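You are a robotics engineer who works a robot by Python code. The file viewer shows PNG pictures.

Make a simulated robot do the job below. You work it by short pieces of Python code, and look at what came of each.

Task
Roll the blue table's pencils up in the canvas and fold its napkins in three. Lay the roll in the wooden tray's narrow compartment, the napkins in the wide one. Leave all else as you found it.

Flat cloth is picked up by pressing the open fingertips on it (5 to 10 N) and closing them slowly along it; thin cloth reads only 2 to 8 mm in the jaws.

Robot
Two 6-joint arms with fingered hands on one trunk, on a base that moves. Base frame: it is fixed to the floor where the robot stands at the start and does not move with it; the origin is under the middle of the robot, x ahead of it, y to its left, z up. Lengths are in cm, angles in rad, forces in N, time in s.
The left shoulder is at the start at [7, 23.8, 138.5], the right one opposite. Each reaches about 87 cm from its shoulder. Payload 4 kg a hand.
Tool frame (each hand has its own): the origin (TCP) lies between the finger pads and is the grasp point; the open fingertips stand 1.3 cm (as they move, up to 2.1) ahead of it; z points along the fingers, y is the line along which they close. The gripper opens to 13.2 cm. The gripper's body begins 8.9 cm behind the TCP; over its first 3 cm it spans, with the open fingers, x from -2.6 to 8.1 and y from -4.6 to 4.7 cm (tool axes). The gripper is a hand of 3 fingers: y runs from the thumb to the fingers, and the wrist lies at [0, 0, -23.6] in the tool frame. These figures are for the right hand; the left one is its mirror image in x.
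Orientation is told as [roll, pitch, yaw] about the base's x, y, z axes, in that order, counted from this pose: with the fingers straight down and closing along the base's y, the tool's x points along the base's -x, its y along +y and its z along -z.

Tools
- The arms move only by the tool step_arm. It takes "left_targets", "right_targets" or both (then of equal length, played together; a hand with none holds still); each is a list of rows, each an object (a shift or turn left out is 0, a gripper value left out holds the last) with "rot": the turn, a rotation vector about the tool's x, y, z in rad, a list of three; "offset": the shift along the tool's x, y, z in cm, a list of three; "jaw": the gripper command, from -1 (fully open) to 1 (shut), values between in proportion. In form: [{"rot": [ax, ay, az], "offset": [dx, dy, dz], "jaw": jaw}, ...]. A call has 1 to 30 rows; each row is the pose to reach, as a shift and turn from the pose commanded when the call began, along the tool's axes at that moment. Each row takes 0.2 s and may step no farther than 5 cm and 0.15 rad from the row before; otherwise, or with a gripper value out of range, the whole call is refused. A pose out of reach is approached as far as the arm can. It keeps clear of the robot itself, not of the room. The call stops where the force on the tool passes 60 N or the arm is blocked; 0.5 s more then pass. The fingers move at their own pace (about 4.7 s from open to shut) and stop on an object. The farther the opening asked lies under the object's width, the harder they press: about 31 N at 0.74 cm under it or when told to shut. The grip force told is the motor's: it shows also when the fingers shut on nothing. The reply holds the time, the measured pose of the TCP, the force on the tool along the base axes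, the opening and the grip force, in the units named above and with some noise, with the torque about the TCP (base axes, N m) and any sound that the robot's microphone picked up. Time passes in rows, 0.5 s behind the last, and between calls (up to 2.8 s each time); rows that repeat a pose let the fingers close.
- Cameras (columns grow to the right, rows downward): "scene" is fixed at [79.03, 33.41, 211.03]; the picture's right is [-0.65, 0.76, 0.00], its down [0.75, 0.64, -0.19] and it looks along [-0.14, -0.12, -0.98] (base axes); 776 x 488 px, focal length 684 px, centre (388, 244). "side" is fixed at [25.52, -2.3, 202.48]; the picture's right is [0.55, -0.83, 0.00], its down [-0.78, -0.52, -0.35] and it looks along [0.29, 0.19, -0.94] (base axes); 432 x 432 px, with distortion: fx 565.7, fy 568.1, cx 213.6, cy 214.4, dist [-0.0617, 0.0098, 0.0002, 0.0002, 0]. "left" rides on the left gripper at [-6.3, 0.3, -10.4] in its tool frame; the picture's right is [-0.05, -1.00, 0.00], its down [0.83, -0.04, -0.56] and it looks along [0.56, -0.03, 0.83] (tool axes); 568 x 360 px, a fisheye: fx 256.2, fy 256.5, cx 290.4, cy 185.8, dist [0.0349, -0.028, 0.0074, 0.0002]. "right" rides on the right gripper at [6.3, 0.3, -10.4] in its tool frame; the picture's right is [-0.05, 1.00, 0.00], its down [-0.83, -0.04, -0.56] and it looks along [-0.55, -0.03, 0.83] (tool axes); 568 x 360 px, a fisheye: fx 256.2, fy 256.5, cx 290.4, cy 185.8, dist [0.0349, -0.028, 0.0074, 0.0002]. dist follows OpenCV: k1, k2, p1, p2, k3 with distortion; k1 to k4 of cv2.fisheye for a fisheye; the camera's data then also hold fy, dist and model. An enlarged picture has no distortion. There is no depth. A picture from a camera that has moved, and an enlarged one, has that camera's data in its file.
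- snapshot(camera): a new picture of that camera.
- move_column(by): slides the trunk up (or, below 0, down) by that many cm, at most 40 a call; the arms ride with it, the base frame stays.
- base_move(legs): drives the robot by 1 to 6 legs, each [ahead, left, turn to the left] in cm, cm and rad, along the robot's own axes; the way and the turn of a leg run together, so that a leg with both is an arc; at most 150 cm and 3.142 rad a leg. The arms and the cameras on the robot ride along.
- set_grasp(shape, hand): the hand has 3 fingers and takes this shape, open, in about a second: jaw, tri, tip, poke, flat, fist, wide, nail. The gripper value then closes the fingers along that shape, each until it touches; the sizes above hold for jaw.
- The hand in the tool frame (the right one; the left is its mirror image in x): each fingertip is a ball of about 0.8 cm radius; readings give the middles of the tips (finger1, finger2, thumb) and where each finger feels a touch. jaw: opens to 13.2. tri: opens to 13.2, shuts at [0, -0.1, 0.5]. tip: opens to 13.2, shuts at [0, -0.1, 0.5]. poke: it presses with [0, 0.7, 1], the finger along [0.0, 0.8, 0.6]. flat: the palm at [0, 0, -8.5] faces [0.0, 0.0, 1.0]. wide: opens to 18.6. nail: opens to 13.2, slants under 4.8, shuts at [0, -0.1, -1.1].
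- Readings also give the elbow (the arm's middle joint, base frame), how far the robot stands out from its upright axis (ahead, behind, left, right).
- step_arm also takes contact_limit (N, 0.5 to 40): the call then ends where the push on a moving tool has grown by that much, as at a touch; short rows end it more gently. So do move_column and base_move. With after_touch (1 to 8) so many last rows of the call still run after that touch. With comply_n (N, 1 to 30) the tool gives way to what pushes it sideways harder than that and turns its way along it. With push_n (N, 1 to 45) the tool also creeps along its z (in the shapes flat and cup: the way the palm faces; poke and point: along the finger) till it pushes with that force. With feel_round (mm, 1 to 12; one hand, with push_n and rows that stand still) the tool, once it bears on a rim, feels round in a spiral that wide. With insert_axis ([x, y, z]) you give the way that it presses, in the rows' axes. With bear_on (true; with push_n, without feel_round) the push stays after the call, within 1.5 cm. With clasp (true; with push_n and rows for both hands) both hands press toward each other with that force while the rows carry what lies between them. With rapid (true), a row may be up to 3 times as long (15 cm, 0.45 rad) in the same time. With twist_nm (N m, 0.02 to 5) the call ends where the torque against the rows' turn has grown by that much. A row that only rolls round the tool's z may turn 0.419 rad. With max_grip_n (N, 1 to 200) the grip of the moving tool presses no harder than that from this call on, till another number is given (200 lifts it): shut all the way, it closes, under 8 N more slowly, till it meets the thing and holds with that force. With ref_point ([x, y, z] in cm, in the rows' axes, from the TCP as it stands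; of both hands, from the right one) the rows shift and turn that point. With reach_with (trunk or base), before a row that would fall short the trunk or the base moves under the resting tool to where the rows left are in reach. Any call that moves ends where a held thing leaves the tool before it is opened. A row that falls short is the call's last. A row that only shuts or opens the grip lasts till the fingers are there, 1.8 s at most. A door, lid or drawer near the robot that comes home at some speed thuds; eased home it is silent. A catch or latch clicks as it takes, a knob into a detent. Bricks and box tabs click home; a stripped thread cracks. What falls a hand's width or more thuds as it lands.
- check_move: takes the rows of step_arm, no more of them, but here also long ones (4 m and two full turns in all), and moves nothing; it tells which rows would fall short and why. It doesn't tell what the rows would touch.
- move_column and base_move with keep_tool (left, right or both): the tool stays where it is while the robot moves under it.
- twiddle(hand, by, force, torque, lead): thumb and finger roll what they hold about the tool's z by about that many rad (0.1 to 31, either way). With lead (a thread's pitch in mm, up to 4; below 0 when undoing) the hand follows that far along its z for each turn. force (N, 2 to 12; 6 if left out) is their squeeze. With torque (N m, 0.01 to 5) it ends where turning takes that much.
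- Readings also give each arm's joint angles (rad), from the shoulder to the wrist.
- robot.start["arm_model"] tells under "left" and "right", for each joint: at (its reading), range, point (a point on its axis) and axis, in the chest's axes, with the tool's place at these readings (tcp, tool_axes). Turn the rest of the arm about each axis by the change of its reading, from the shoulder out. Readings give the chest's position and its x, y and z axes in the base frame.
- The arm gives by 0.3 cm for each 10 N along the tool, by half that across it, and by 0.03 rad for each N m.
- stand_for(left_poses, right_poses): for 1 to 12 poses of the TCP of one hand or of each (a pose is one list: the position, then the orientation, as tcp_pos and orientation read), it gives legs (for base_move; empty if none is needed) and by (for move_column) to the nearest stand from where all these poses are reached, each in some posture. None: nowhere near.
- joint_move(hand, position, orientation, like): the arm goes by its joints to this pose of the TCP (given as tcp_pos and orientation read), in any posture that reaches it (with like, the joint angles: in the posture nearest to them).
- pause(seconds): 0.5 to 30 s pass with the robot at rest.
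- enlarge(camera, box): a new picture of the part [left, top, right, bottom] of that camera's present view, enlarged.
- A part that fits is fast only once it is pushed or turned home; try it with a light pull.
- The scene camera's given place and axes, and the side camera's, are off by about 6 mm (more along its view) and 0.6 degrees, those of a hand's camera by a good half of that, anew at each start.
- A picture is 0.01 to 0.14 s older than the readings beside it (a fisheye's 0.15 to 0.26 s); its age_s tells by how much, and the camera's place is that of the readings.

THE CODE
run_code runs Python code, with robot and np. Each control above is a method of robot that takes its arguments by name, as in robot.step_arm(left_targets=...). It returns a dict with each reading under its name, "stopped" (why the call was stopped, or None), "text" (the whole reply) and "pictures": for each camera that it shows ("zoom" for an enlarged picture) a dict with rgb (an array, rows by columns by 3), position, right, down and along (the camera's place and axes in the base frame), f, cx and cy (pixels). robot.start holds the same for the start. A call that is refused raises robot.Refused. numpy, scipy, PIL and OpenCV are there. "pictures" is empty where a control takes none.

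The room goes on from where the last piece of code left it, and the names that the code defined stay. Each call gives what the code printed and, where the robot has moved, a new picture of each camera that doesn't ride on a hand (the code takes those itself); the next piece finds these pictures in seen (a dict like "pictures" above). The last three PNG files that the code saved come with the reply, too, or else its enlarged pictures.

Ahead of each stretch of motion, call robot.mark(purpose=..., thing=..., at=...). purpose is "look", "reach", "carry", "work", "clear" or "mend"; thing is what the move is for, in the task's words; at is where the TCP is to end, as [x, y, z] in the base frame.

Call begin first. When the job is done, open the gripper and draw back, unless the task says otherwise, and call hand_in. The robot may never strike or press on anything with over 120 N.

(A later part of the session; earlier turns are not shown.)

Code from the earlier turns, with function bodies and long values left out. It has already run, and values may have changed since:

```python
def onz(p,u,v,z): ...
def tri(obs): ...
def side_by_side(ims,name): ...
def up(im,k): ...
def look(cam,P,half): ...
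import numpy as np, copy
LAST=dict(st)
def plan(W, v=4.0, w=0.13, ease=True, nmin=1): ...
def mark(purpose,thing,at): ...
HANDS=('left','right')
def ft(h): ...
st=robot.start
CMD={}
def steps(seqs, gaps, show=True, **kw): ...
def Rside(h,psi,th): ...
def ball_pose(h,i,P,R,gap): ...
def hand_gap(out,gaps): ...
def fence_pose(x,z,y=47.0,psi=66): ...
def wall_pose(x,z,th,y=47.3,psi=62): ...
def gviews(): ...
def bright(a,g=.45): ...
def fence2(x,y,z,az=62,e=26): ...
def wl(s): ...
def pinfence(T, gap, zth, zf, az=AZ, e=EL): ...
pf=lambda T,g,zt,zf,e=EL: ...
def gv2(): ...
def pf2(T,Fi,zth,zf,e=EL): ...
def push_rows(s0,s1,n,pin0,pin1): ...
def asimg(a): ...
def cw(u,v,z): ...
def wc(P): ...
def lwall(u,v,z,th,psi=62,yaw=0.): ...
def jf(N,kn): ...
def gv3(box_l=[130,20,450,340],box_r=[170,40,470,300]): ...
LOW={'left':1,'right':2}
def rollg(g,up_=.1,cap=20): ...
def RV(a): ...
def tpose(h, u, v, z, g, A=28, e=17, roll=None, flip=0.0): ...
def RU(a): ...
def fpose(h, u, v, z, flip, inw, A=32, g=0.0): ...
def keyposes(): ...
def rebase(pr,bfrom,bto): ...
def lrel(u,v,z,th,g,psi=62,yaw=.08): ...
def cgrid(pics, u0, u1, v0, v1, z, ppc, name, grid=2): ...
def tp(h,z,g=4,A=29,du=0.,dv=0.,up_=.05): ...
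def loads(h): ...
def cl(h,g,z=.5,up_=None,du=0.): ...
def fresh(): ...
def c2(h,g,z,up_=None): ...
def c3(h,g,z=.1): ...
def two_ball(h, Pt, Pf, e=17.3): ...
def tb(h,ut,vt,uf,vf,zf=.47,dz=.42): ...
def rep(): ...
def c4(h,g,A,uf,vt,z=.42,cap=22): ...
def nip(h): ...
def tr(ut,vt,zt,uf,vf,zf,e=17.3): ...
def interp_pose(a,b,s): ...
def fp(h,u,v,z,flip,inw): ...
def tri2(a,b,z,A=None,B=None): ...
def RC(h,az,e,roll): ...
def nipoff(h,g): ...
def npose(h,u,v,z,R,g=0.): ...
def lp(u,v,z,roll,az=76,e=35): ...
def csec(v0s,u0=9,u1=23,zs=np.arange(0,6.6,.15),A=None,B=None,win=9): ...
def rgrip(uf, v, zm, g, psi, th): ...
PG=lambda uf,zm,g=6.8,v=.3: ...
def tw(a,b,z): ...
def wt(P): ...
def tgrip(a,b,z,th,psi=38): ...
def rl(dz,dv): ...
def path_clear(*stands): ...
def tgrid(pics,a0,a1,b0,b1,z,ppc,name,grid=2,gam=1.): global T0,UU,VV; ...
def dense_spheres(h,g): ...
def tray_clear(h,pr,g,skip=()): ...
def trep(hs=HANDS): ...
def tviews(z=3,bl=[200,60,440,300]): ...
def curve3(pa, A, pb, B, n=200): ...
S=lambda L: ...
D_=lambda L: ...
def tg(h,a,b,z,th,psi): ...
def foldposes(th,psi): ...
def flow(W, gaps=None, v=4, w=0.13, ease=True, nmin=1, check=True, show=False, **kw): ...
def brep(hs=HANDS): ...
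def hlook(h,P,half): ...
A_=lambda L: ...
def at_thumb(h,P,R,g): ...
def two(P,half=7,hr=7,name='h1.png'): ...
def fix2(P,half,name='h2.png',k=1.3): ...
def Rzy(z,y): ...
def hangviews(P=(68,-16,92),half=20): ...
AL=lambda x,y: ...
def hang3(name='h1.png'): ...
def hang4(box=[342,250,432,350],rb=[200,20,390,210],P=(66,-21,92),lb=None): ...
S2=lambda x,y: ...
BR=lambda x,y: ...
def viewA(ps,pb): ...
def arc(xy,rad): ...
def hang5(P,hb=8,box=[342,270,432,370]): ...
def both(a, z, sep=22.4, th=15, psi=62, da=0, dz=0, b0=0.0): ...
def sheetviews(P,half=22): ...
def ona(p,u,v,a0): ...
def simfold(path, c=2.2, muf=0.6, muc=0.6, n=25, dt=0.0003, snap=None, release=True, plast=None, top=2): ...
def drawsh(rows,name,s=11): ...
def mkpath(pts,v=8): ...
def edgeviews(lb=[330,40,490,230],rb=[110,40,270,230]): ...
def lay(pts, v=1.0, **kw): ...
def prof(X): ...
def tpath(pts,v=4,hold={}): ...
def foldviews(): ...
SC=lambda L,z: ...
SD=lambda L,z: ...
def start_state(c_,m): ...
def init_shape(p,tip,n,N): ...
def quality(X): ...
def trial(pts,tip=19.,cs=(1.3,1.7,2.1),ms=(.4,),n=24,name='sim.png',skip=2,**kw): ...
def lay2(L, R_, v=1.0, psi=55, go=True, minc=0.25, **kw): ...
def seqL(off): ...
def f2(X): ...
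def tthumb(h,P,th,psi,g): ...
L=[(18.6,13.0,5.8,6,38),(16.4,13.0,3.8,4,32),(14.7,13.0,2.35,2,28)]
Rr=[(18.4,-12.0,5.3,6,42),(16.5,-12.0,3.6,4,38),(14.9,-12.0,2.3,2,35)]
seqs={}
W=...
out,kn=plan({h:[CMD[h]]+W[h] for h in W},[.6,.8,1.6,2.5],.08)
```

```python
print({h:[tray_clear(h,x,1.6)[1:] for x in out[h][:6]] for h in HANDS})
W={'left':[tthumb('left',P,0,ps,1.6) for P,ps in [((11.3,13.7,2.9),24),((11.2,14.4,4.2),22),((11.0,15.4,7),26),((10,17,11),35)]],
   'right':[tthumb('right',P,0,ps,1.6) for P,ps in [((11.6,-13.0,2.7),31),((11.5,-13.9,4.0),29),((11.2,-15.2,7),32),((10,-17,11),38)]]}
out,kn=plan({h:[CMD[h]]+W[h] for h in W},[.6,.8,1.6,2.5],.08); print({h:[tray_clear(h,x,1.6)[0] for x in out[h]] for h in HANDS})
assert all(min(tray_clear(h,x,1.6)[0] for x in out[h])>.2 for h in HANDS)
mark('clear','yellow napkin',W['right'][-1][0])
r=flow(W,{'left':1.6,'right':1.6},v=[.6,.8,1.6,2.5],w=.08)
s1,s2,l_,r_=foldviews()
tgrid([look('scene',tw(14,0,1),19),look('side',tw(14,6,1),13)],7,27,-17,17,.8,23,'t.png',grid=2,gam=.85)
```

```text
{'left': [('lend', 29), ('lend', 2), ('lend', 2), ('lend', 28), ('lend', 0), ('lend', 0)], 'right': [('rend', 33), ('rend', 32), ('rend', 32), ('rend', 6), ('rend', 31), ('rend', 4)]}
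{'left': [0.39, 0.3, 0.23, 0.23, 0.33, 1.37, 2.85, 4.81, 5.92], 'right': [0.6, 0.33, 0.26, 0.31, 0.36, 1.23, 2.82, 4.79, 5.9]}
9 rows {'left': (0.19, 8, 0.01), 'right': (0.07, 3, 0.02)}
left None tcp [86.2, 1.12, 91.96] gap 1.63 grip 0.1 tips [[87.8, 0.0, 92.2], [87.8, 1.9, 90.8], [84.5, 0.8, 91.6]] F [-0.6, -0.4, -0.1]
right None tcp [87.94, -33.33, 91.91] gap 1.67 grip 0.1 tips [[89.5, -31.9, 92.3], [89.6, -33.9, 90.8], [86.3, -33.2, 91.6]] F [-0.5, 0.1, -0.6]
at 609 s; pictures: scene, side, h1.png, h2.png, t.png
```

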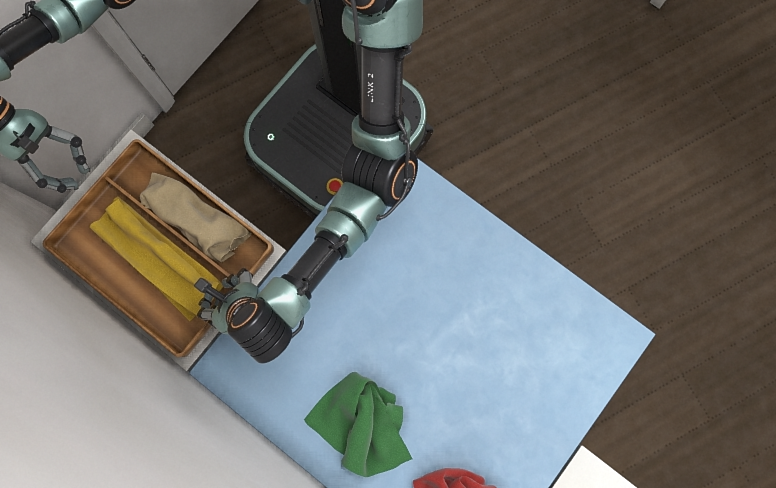

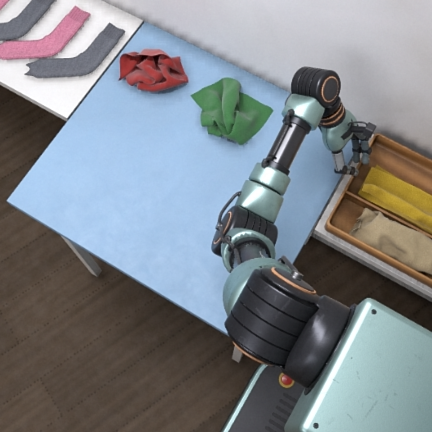

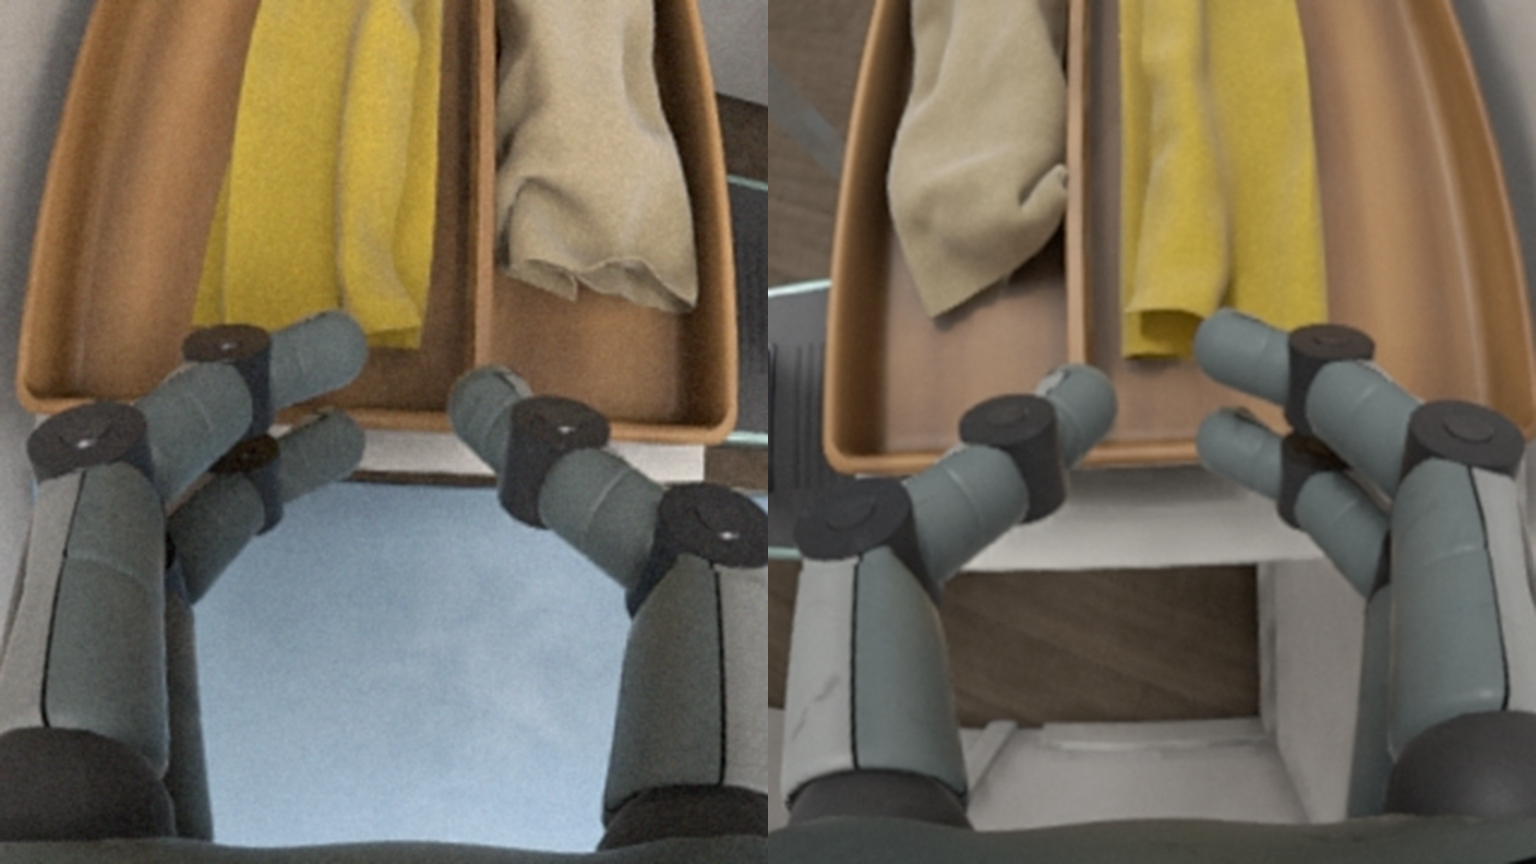

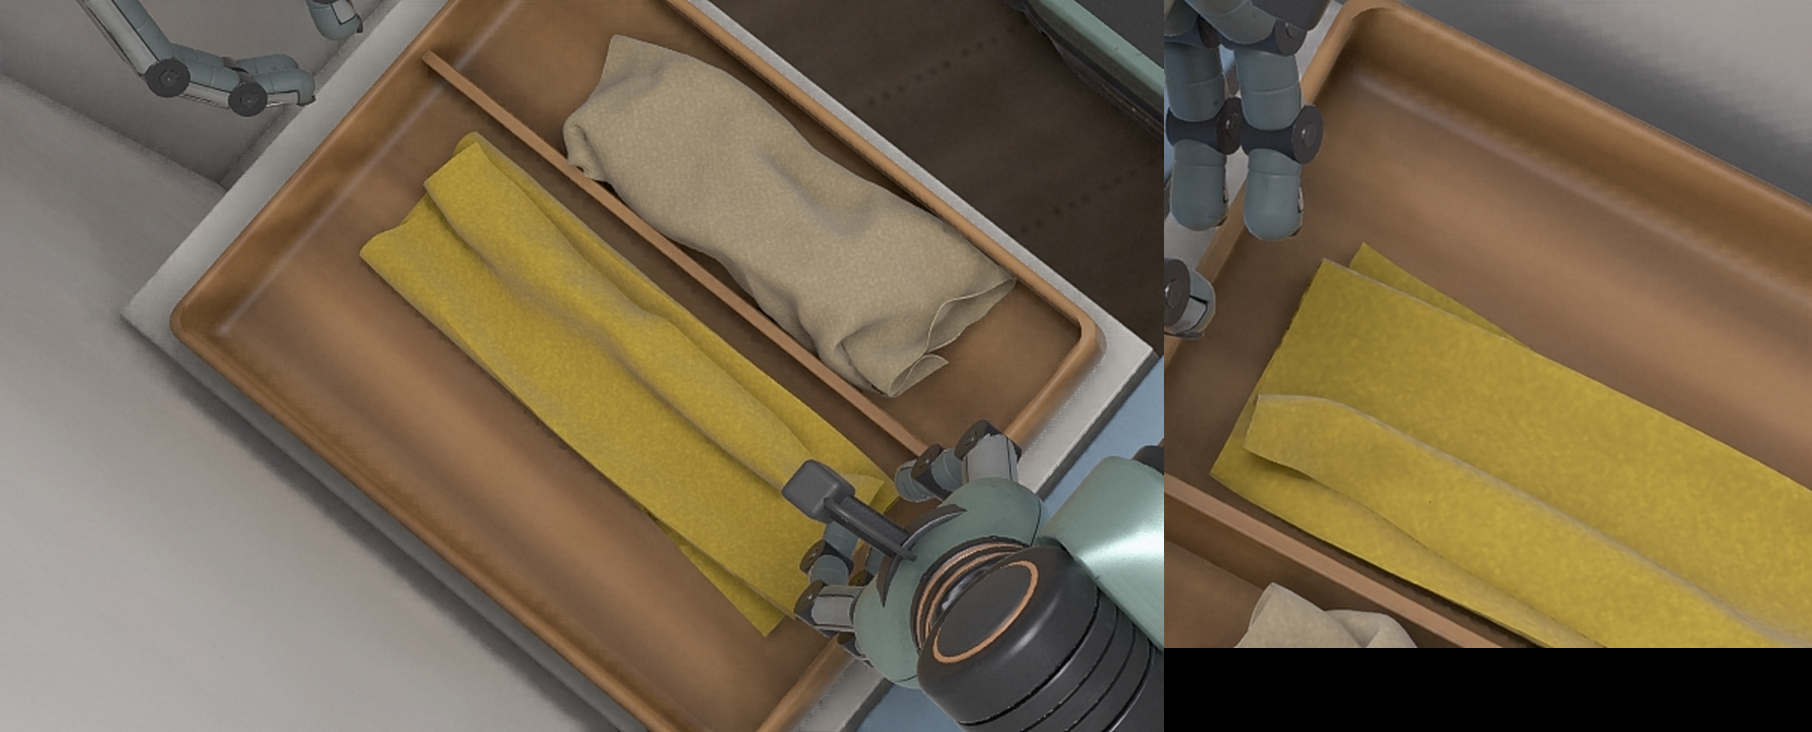

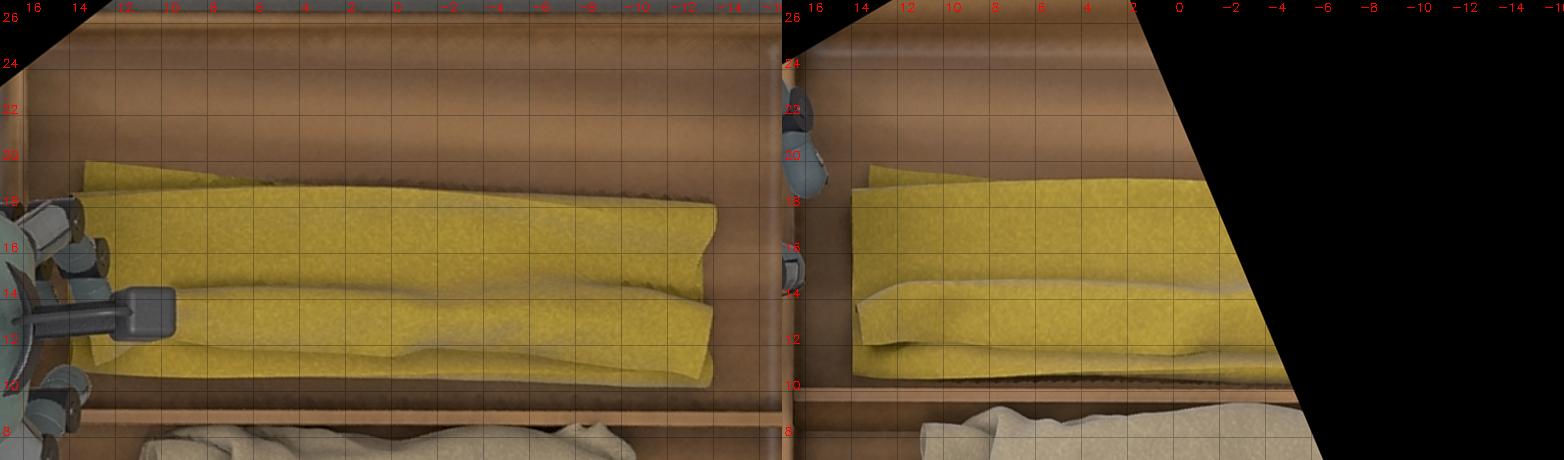

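```python
import linecache
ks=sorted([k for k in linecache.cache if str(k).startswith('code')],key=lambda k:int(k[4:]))
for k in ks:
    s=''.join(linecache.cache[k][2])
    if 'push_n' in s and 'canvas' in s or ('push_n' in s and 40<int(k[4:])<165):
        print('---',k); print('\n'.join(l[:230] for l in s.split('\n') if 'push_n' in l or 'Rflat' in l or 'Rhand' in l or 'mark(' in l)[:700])
s1=look('scene',np.array([92,29,81.]),8); s2=look('side',np.array([92,29,81.]),8)
side_by_side([up(bright(s1['rgb'],.7),1.5),up(bright(s2['rgb'],.7),1.7)],'h1.png')
```

```text
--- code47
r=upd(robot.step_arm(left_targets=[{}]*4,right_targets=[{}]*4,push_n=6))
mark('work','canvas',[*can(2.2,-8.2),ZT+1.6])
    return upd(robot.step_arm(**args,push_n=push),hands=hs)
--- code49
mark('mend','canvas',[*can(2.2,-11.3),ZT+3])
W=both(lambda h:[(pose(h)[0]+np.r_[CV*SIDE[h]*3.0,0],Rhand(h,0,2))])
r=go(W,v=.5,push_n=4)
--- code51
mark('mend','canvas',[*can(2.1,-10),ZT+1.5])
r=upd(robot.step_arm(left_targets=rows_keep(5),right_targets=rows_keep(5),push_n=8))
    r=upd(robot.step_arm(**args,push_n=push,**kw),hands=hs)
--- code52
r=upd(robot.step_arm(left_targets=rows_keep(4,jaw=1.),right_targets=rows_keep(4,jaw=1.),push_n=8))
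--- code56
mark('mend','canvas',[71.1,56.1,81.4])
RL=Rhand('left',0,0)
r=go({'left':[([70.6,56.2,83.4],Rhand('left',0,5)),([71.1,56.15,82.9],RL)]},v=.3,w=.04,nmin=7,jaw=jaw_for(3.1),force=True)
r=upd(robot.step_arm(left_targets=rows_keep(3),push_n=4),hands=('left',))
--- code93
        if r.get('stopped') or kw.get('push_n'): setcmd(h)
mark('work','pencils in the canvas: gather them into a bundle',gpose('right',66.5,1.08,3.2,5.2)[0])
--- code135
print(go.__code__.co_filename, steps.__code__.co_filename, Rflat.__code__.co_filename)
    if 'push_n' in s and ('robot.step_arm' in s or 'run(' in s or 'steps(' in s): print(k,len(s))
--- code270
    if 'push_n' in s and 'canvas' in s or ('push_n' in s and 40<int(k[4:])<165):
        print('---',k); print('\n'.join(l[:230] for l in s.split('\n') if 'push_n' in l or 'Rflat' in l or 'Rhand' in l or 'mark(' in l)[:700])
at 609 s; pictures: h1.png
```

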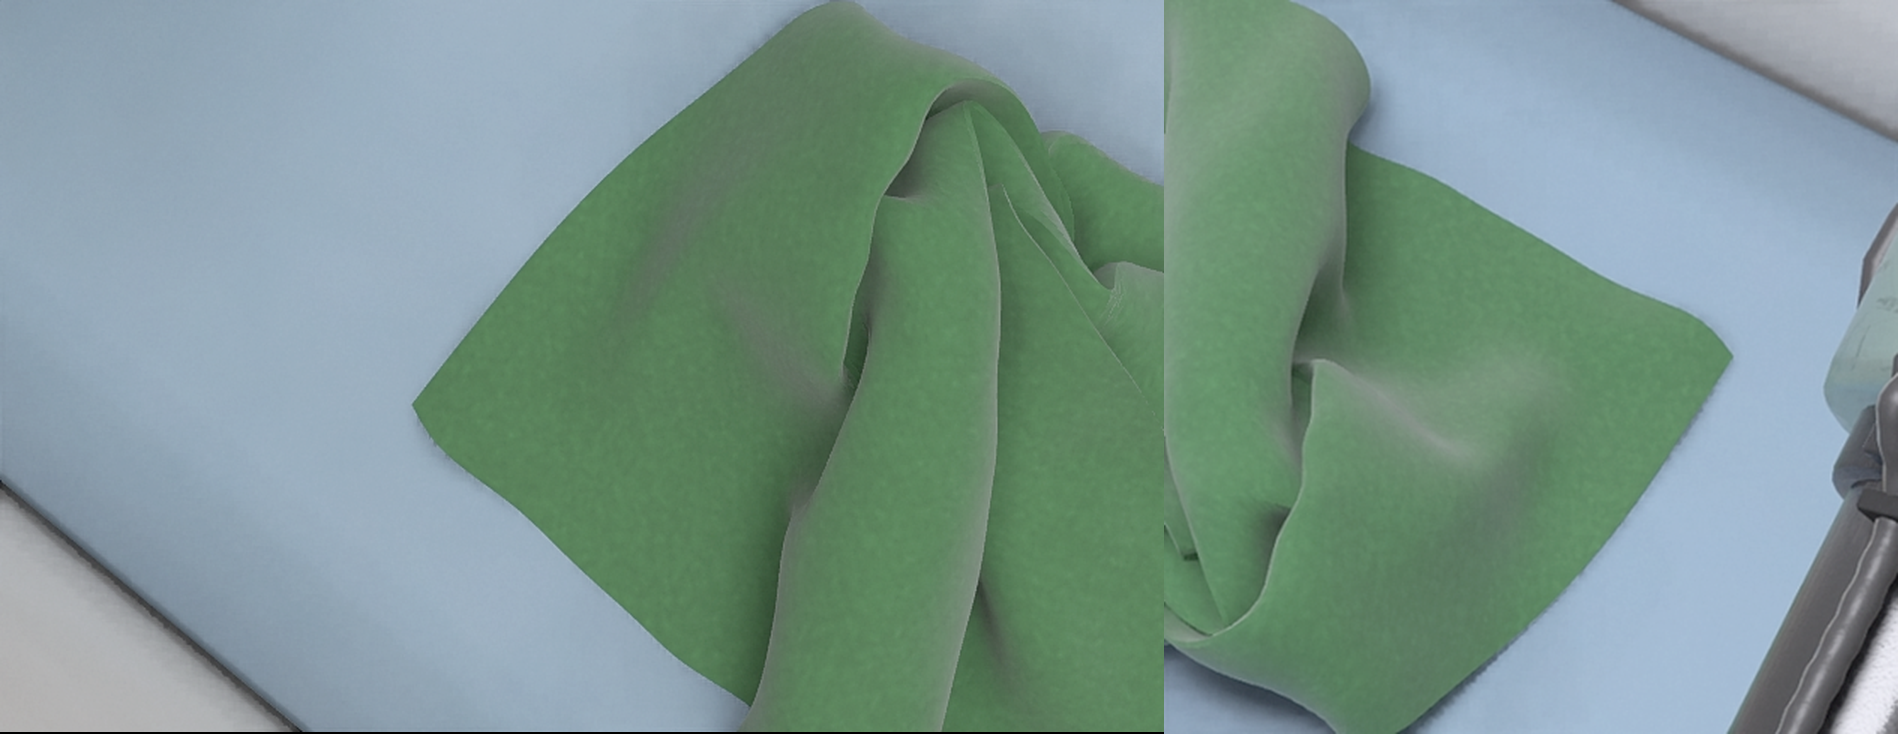

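```python
import inspect
s=robot.snapshot(camera='scene')['pictures']['scene']; d=robot.snapshot(camera='side')['pictures']['side']
from PIL import Image
Image.fromarray(s['rgb']).resize((1552,976),Image.LANCZOS).save('s.png'); Image.fromarray(d['rgb']).resize((1080,1080),Image.LANCZOS).save('d.png')
```

```text
at 609 s; pictures: s.png, d.png
```

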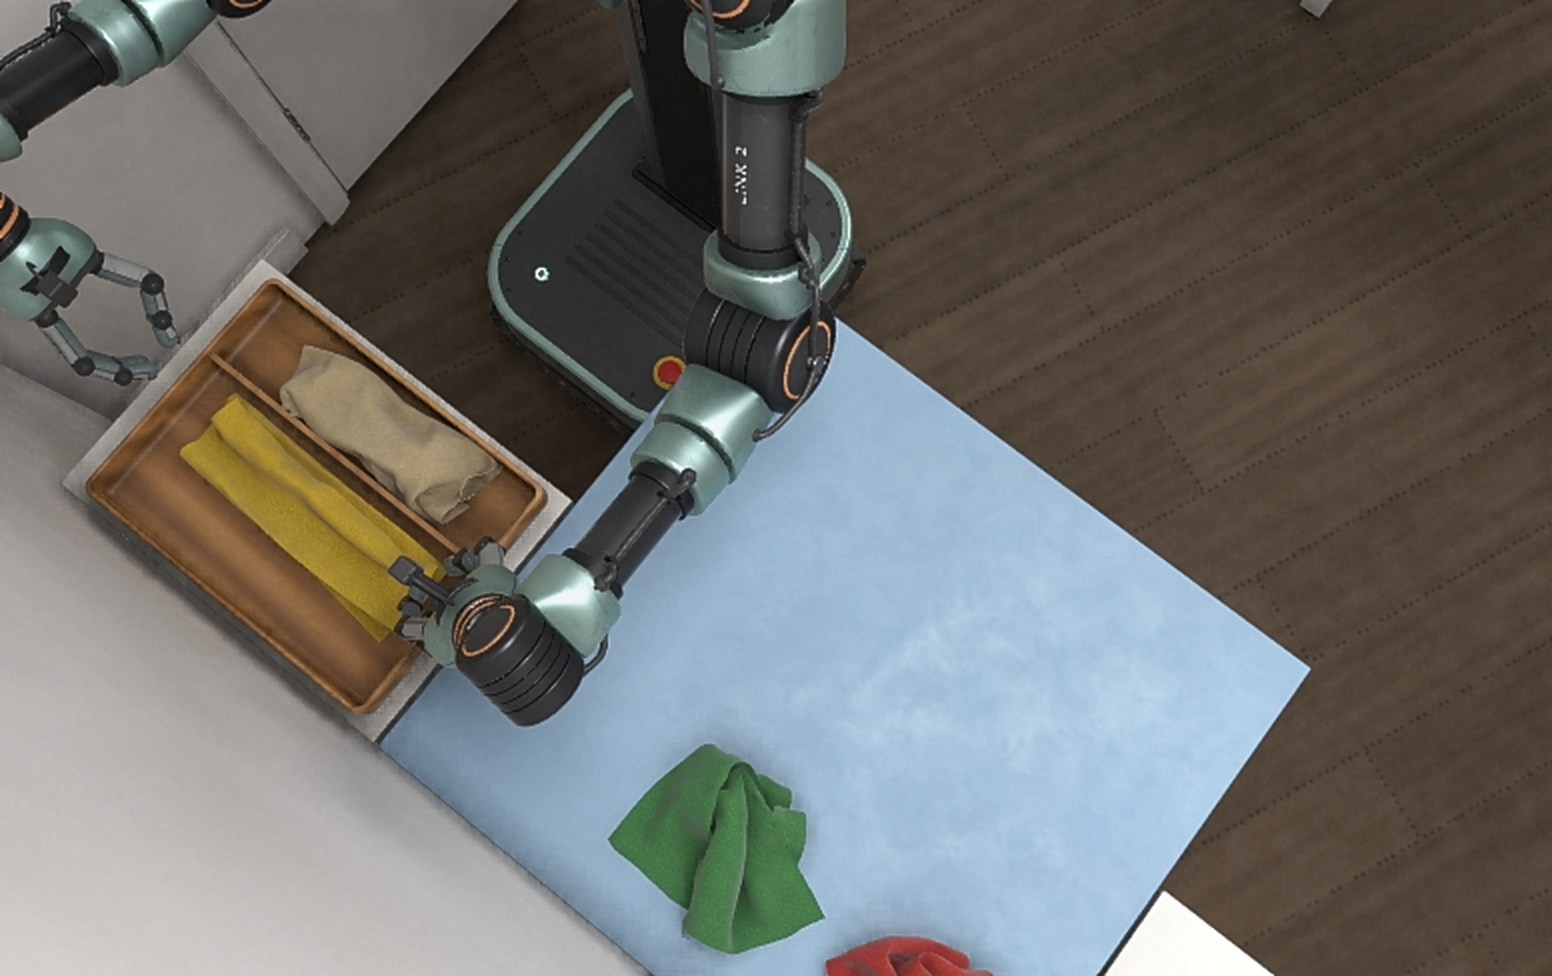

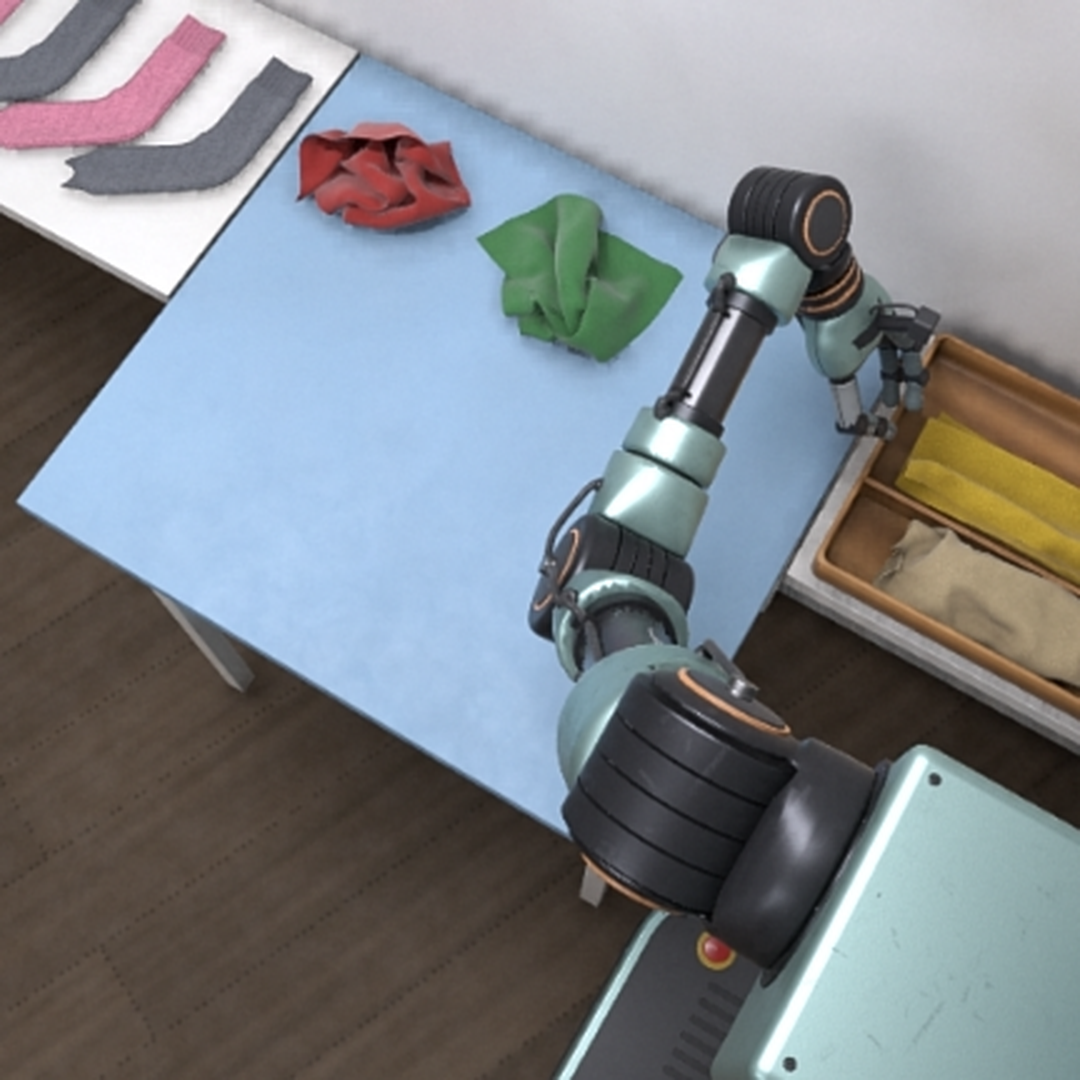

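```python
s1=look('scene',np.array([89,36,81.]),13); s2=look('side',np.array([89,36,81.]),13)
print(s1['rgb'].shape,s2['rgb'].shape)
side_by_side([up(bright(s1['rgb'],.7),1.9),up(bright(s2['rgb'],.7),1.9)],'h1.png')
a=look('scene',np.array([93.5,26.5,80.5]),5); b=look('side',np.array([93.5,26.5,80.5]),5)
side_by_side([up(bright(a['rgb'],.7),1.9),up(bright(b['rgb'],.7),1.9)],'h2.png')
c=look('side',np.array([88,58,81.]),12); 
side_by_side([up(bright(c['rgb'],.7),2.2)],'h3.png')
```

```text
(488, 776, 3) (432, 432, 3)
at 609 s; pictures: h3.png
```

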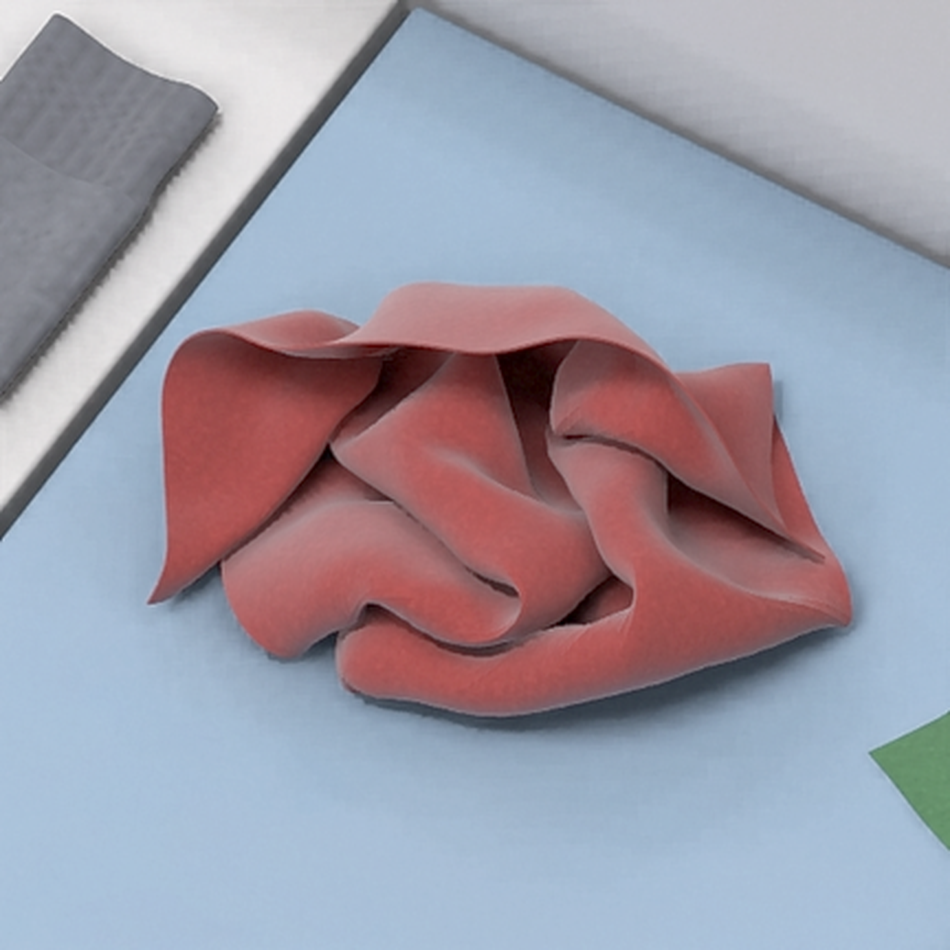

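```python
side_by_side([up(bright(s1['rgb'],.7),1.4),up(bright(s2['rgb'],.7),1.9)],'h1.png')
side_by_side([up(bright(a['rgb'],.7),1.4),up(bright(b['rgb'],.7),1.9)],'h2.png')
print(Image.open('h1.png').size)
```

```text
(1906, 820)
at 609 s; pictures: h1.png, h2.png
```

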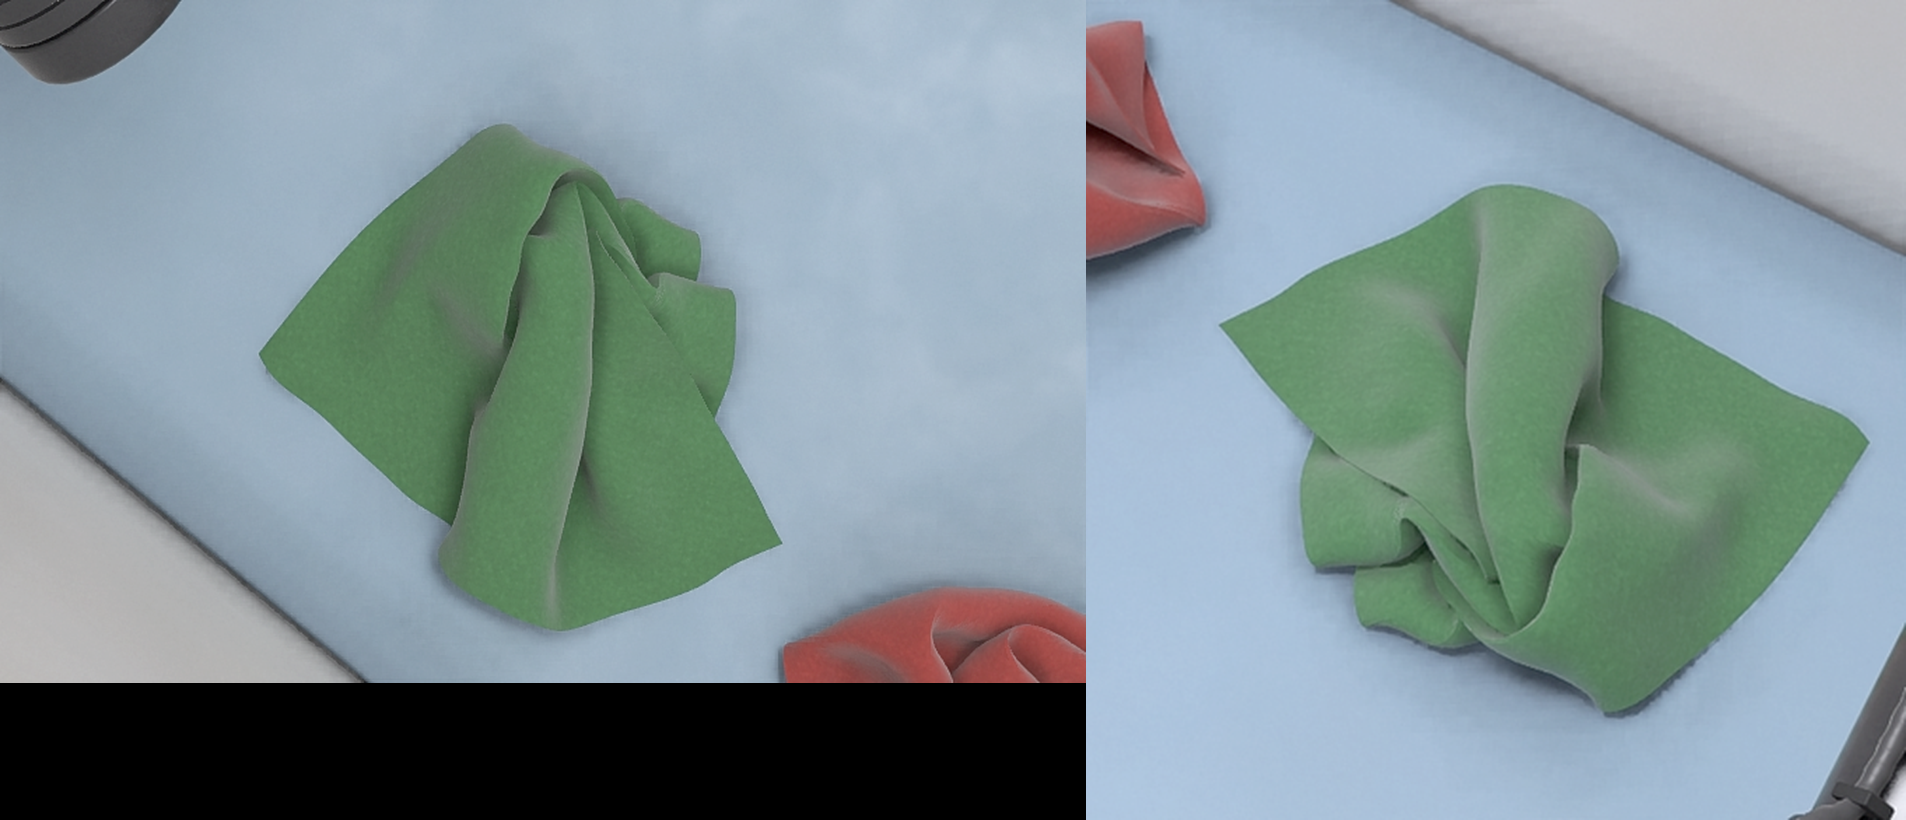

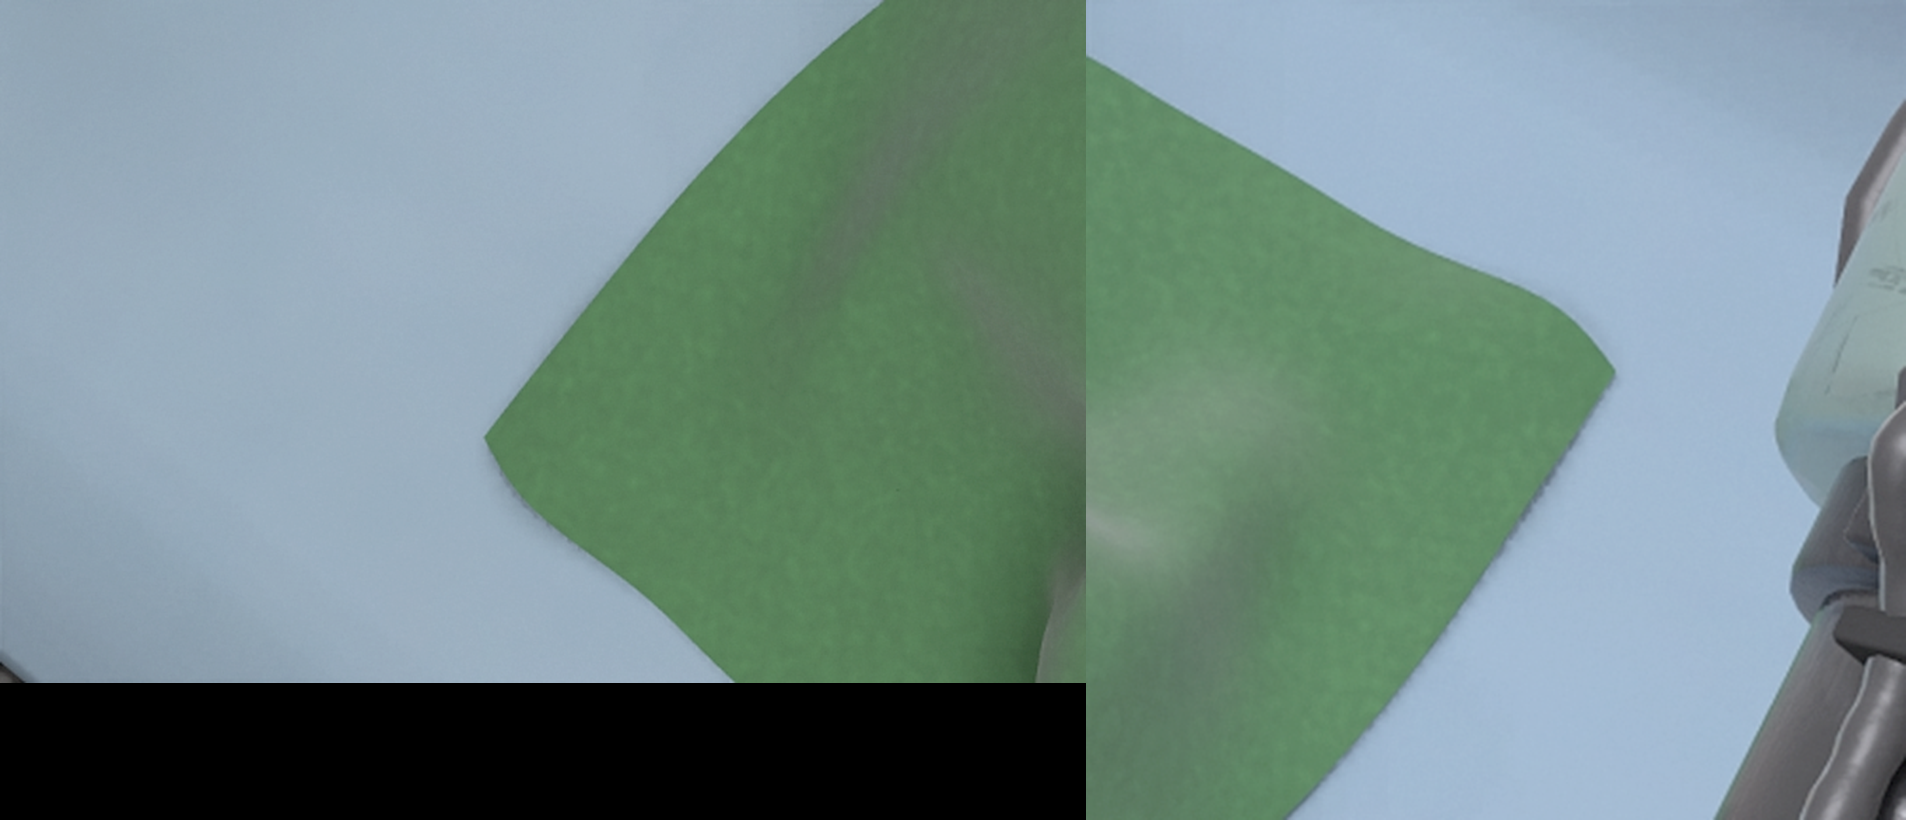

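```python
a=look('scene',np.array([89.5,28,81.]),6.5); b=look('side',np.array([89.5,28,81.]),6.5)
GA,GB=a,b
im1=up(bright(a['rgb'],.7),1.9)[:,250:1250]; im2=up(bright(b['rgb'],.7),2.2)
side_by_side([im1,im2],'h1.png')
print(tri([(s1,260/1.4,354/1.4),(s2,(1869-1086)/1.9,442/1.9)]),tri([(s1,782/1.4,544/1.4),(s2,(1220-1086)/1.9,325/1.9)]))
print(LOW)
print(LAST['left_joint angles'],LAST['right_joint angles'],LAST['left_fingertips'])
print({h:[j['range'] for j in st['arm_model'][h]['joints']] if 'joints' in st['arm_model'][h] else st['arm_model'][h] for h in HANDS})
```

```text
(array([94.381, 25.846, 80.163]), [0.01, 0.01]) (array([86.717, 45.64 , 80.034]), [0.01, 0.01])
{'left': 1, 'right': 2}
[0.419, 0.367, 0.0, 1.426, 0.979, -1.826, 0.127] [0.41, 0.021, 0.0, 1.491, 0.709, -1.827, 0.197] [[-1.14, 1.56, 0.45], [1.22, 1.63, 0.51], [0.03, -1.67, 0.41]]
{'left': {'at': [-0.11781, 0.70686, 0.0, 2.20837, 0.76131, -1.93382, 1.99701], 'range': [[-1.15192, 2.96706], [-0.40143, 2.56563], [0.0, 0.0], [0.03491, 2.51327], [-2.86234, 2.86234], [-2.00713, 2.00713], [-3.00197, 3.00197]], 'point': [[6.65, 16.64, 0.08], [6.65, 23.62, 0.08], [5.81, 29.88, -7.17], [6.82, 44.47, -24.45], [16.96, 42.13, -22.87], [35.2, 33.82, -15.21], [35.22, 33.83, -20.71]], 'axis': [[0.0, -1.0, -0.001], [0.9934, 0.0001, -0.1151], [0.0, 0.0, 0.0], [-0.0747, -0.7597, -0.646], [-0.8503, 0.387, -0.3567], [-0.4135, -0.9105, -0.0021], [-0.0024, -0.0012, 1.0]], 'slides': [False, False, False, False, False, False, False], 'tcp': [35.26, 33.85, -38.85], 'tool_axes': [[-1.0, 0.0001, -0.0024], [0.0001, 1.0, 0.0012], [0.0024, 0.0012, -1.0]]}, 'right': {'at': [0.83881, -0.24993, 0.0, 1.01299, -0.17349, -1.86227, -1.43274], 'range': [[-1.15192, 2.96706], [-0.40143, 2.56563], [0.0, 0.0], [0.03491, 2.51327], [-2.86234, 2.86234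], [-2.00713, 2.00713], [-3.00197, 3.00197]], 'point': [[6.65, -16.93, 0.04], [6.65, -23.91, 0.04], [13.6, -21.52, -6.17], [31.8, -15.96, -18.42], [42.15, -14.01, -18.31], [62.48, -11.21, -12.07], [62.5, -11.2, -17.57]], 'axis': [[0.0, -1.0, -0.001], [-0.6665, 0.0008, -0.7455], [0.0, 0.0, 0.0], [0.1844, -0.9687, -0.1659], [0.9478, 0.1306, 0.2909], [0.1368, -0.9906, -0.0007], [0.0035, 0.0012, -1.0]], 'slides': [False, False, False, False, False, False, False], 'tcp': [62.56, -11.18, -35.7], 'tool_axes': [[-1.0, 0.0008, -0.0035], [0.0008, 1.0, 0.0012], [0.0035, 0.0012, -1.0]]}}
at 609 s; pictures: h1.png
```

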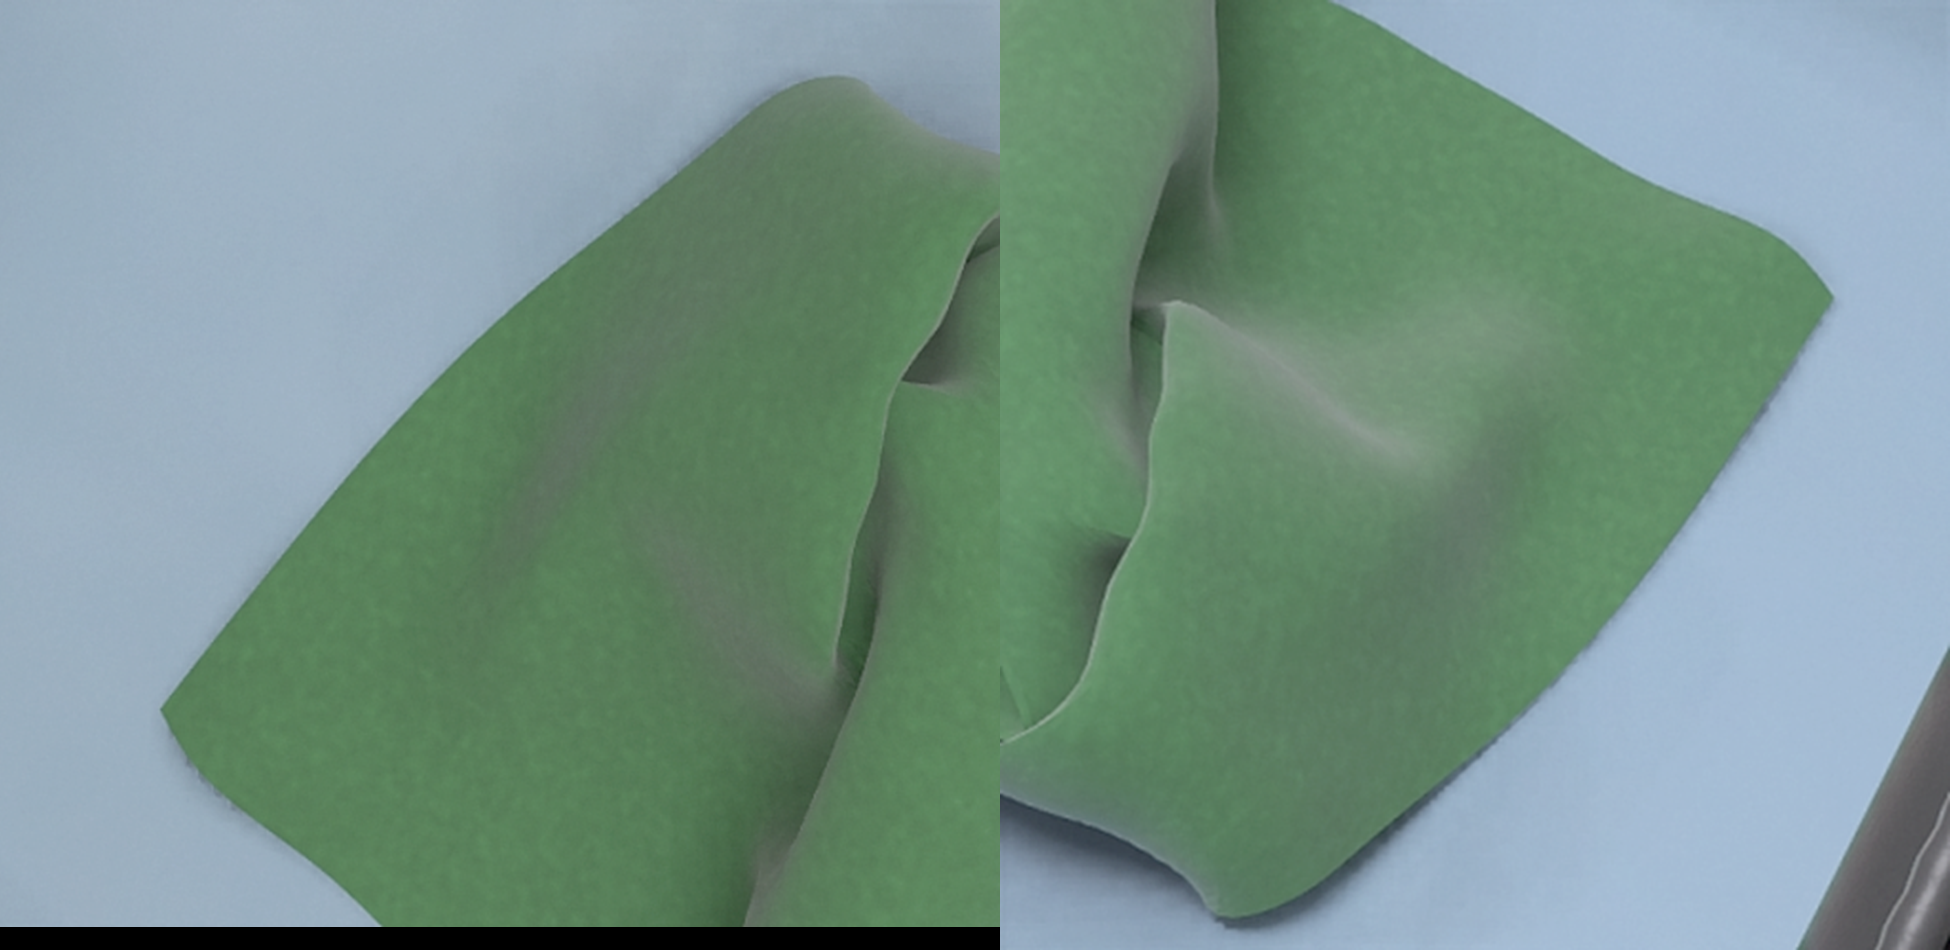

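```python
A=np.array([(161,709),(250,595),(350,475),(450,370),(550,278),(640,203),(720,137),(770,98),(810,78),(845,76),(866,85)],float); A=(A+[250,0])/1.9
B=np.array([(1833,298),(1770,400),(1700,503),(1620,613),(1550,686),(1480,748),(1400,818),(1320,882),(1270,908),(1235,917),(1213,908)],float); B=(B-[1000,0])/2.2
C=curve3(GA,A,GB,B,160); print(C[::3].round(2))
print(np.round([onz(GA,*x,80.2) for x in A],1).tolist())
print(np.round([onz(GB,*x,80.2) for x in B],1).tolist())
print(GA['position'],GB['position'])
```

```text
[[94.42 25.8  80.06  0.01]
 [93.41 25.75 79.97  0.  ]
 [92.41 25.71 79.9   0.01]
 [91.39 25.68 80.    0.02]
 [90.37 25.68 79.96  0.01]
 [89.36 25.72 79.76  0.  ]
 [88.33 25.79 79.77  0.01]
 [87.3  25.92 79.85  0.01]
 [86.27 26.06 80.11  0.02]
 [85.24 26.25 80.23  0.02]
 [84.22 26.44 80.37  0.02]
 [83.19 26.64 80.52  0.02]
 [82.18 26.91 80.77  0.03]
 [81.55 27.68 80.41  0.02]]
[[94.4, 25.8, 80.2], [92.4, 25.7, 80.2], [90.3, 25.7, 80.2], [88.3, 25.8, 80.2], [86.5, 26.0, 80.2], [84.9, 26.3, 80.2], [83.4, 26.6, 80.2], [82.6, 26.8, 80.2], [82.0, 27.0, 80.2], [81.6, 27.4, 80.2], [81.6, 27.7, 80.2]]
[[94.3, 25.8, 80.2], [92.5, 25.7, 80.2], [90.6, 25.6, 80.2], [88.5, 25.7, 80.2], [87.0, 25.9, 80.2], [85.7, 26.2, 80.2], [84.2, 26.5, 80.2], [82.8, 26.9, 80.2], [82.1, 27.2, 80.2], [81.7, 27.6, 80.2], [81.7, 27.9, 80.2]]
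[ 78.815  33.017 210.514] [ 25.525  -2.361 202.735]
at 609 s; pictures: none, as the robot has not moved
```

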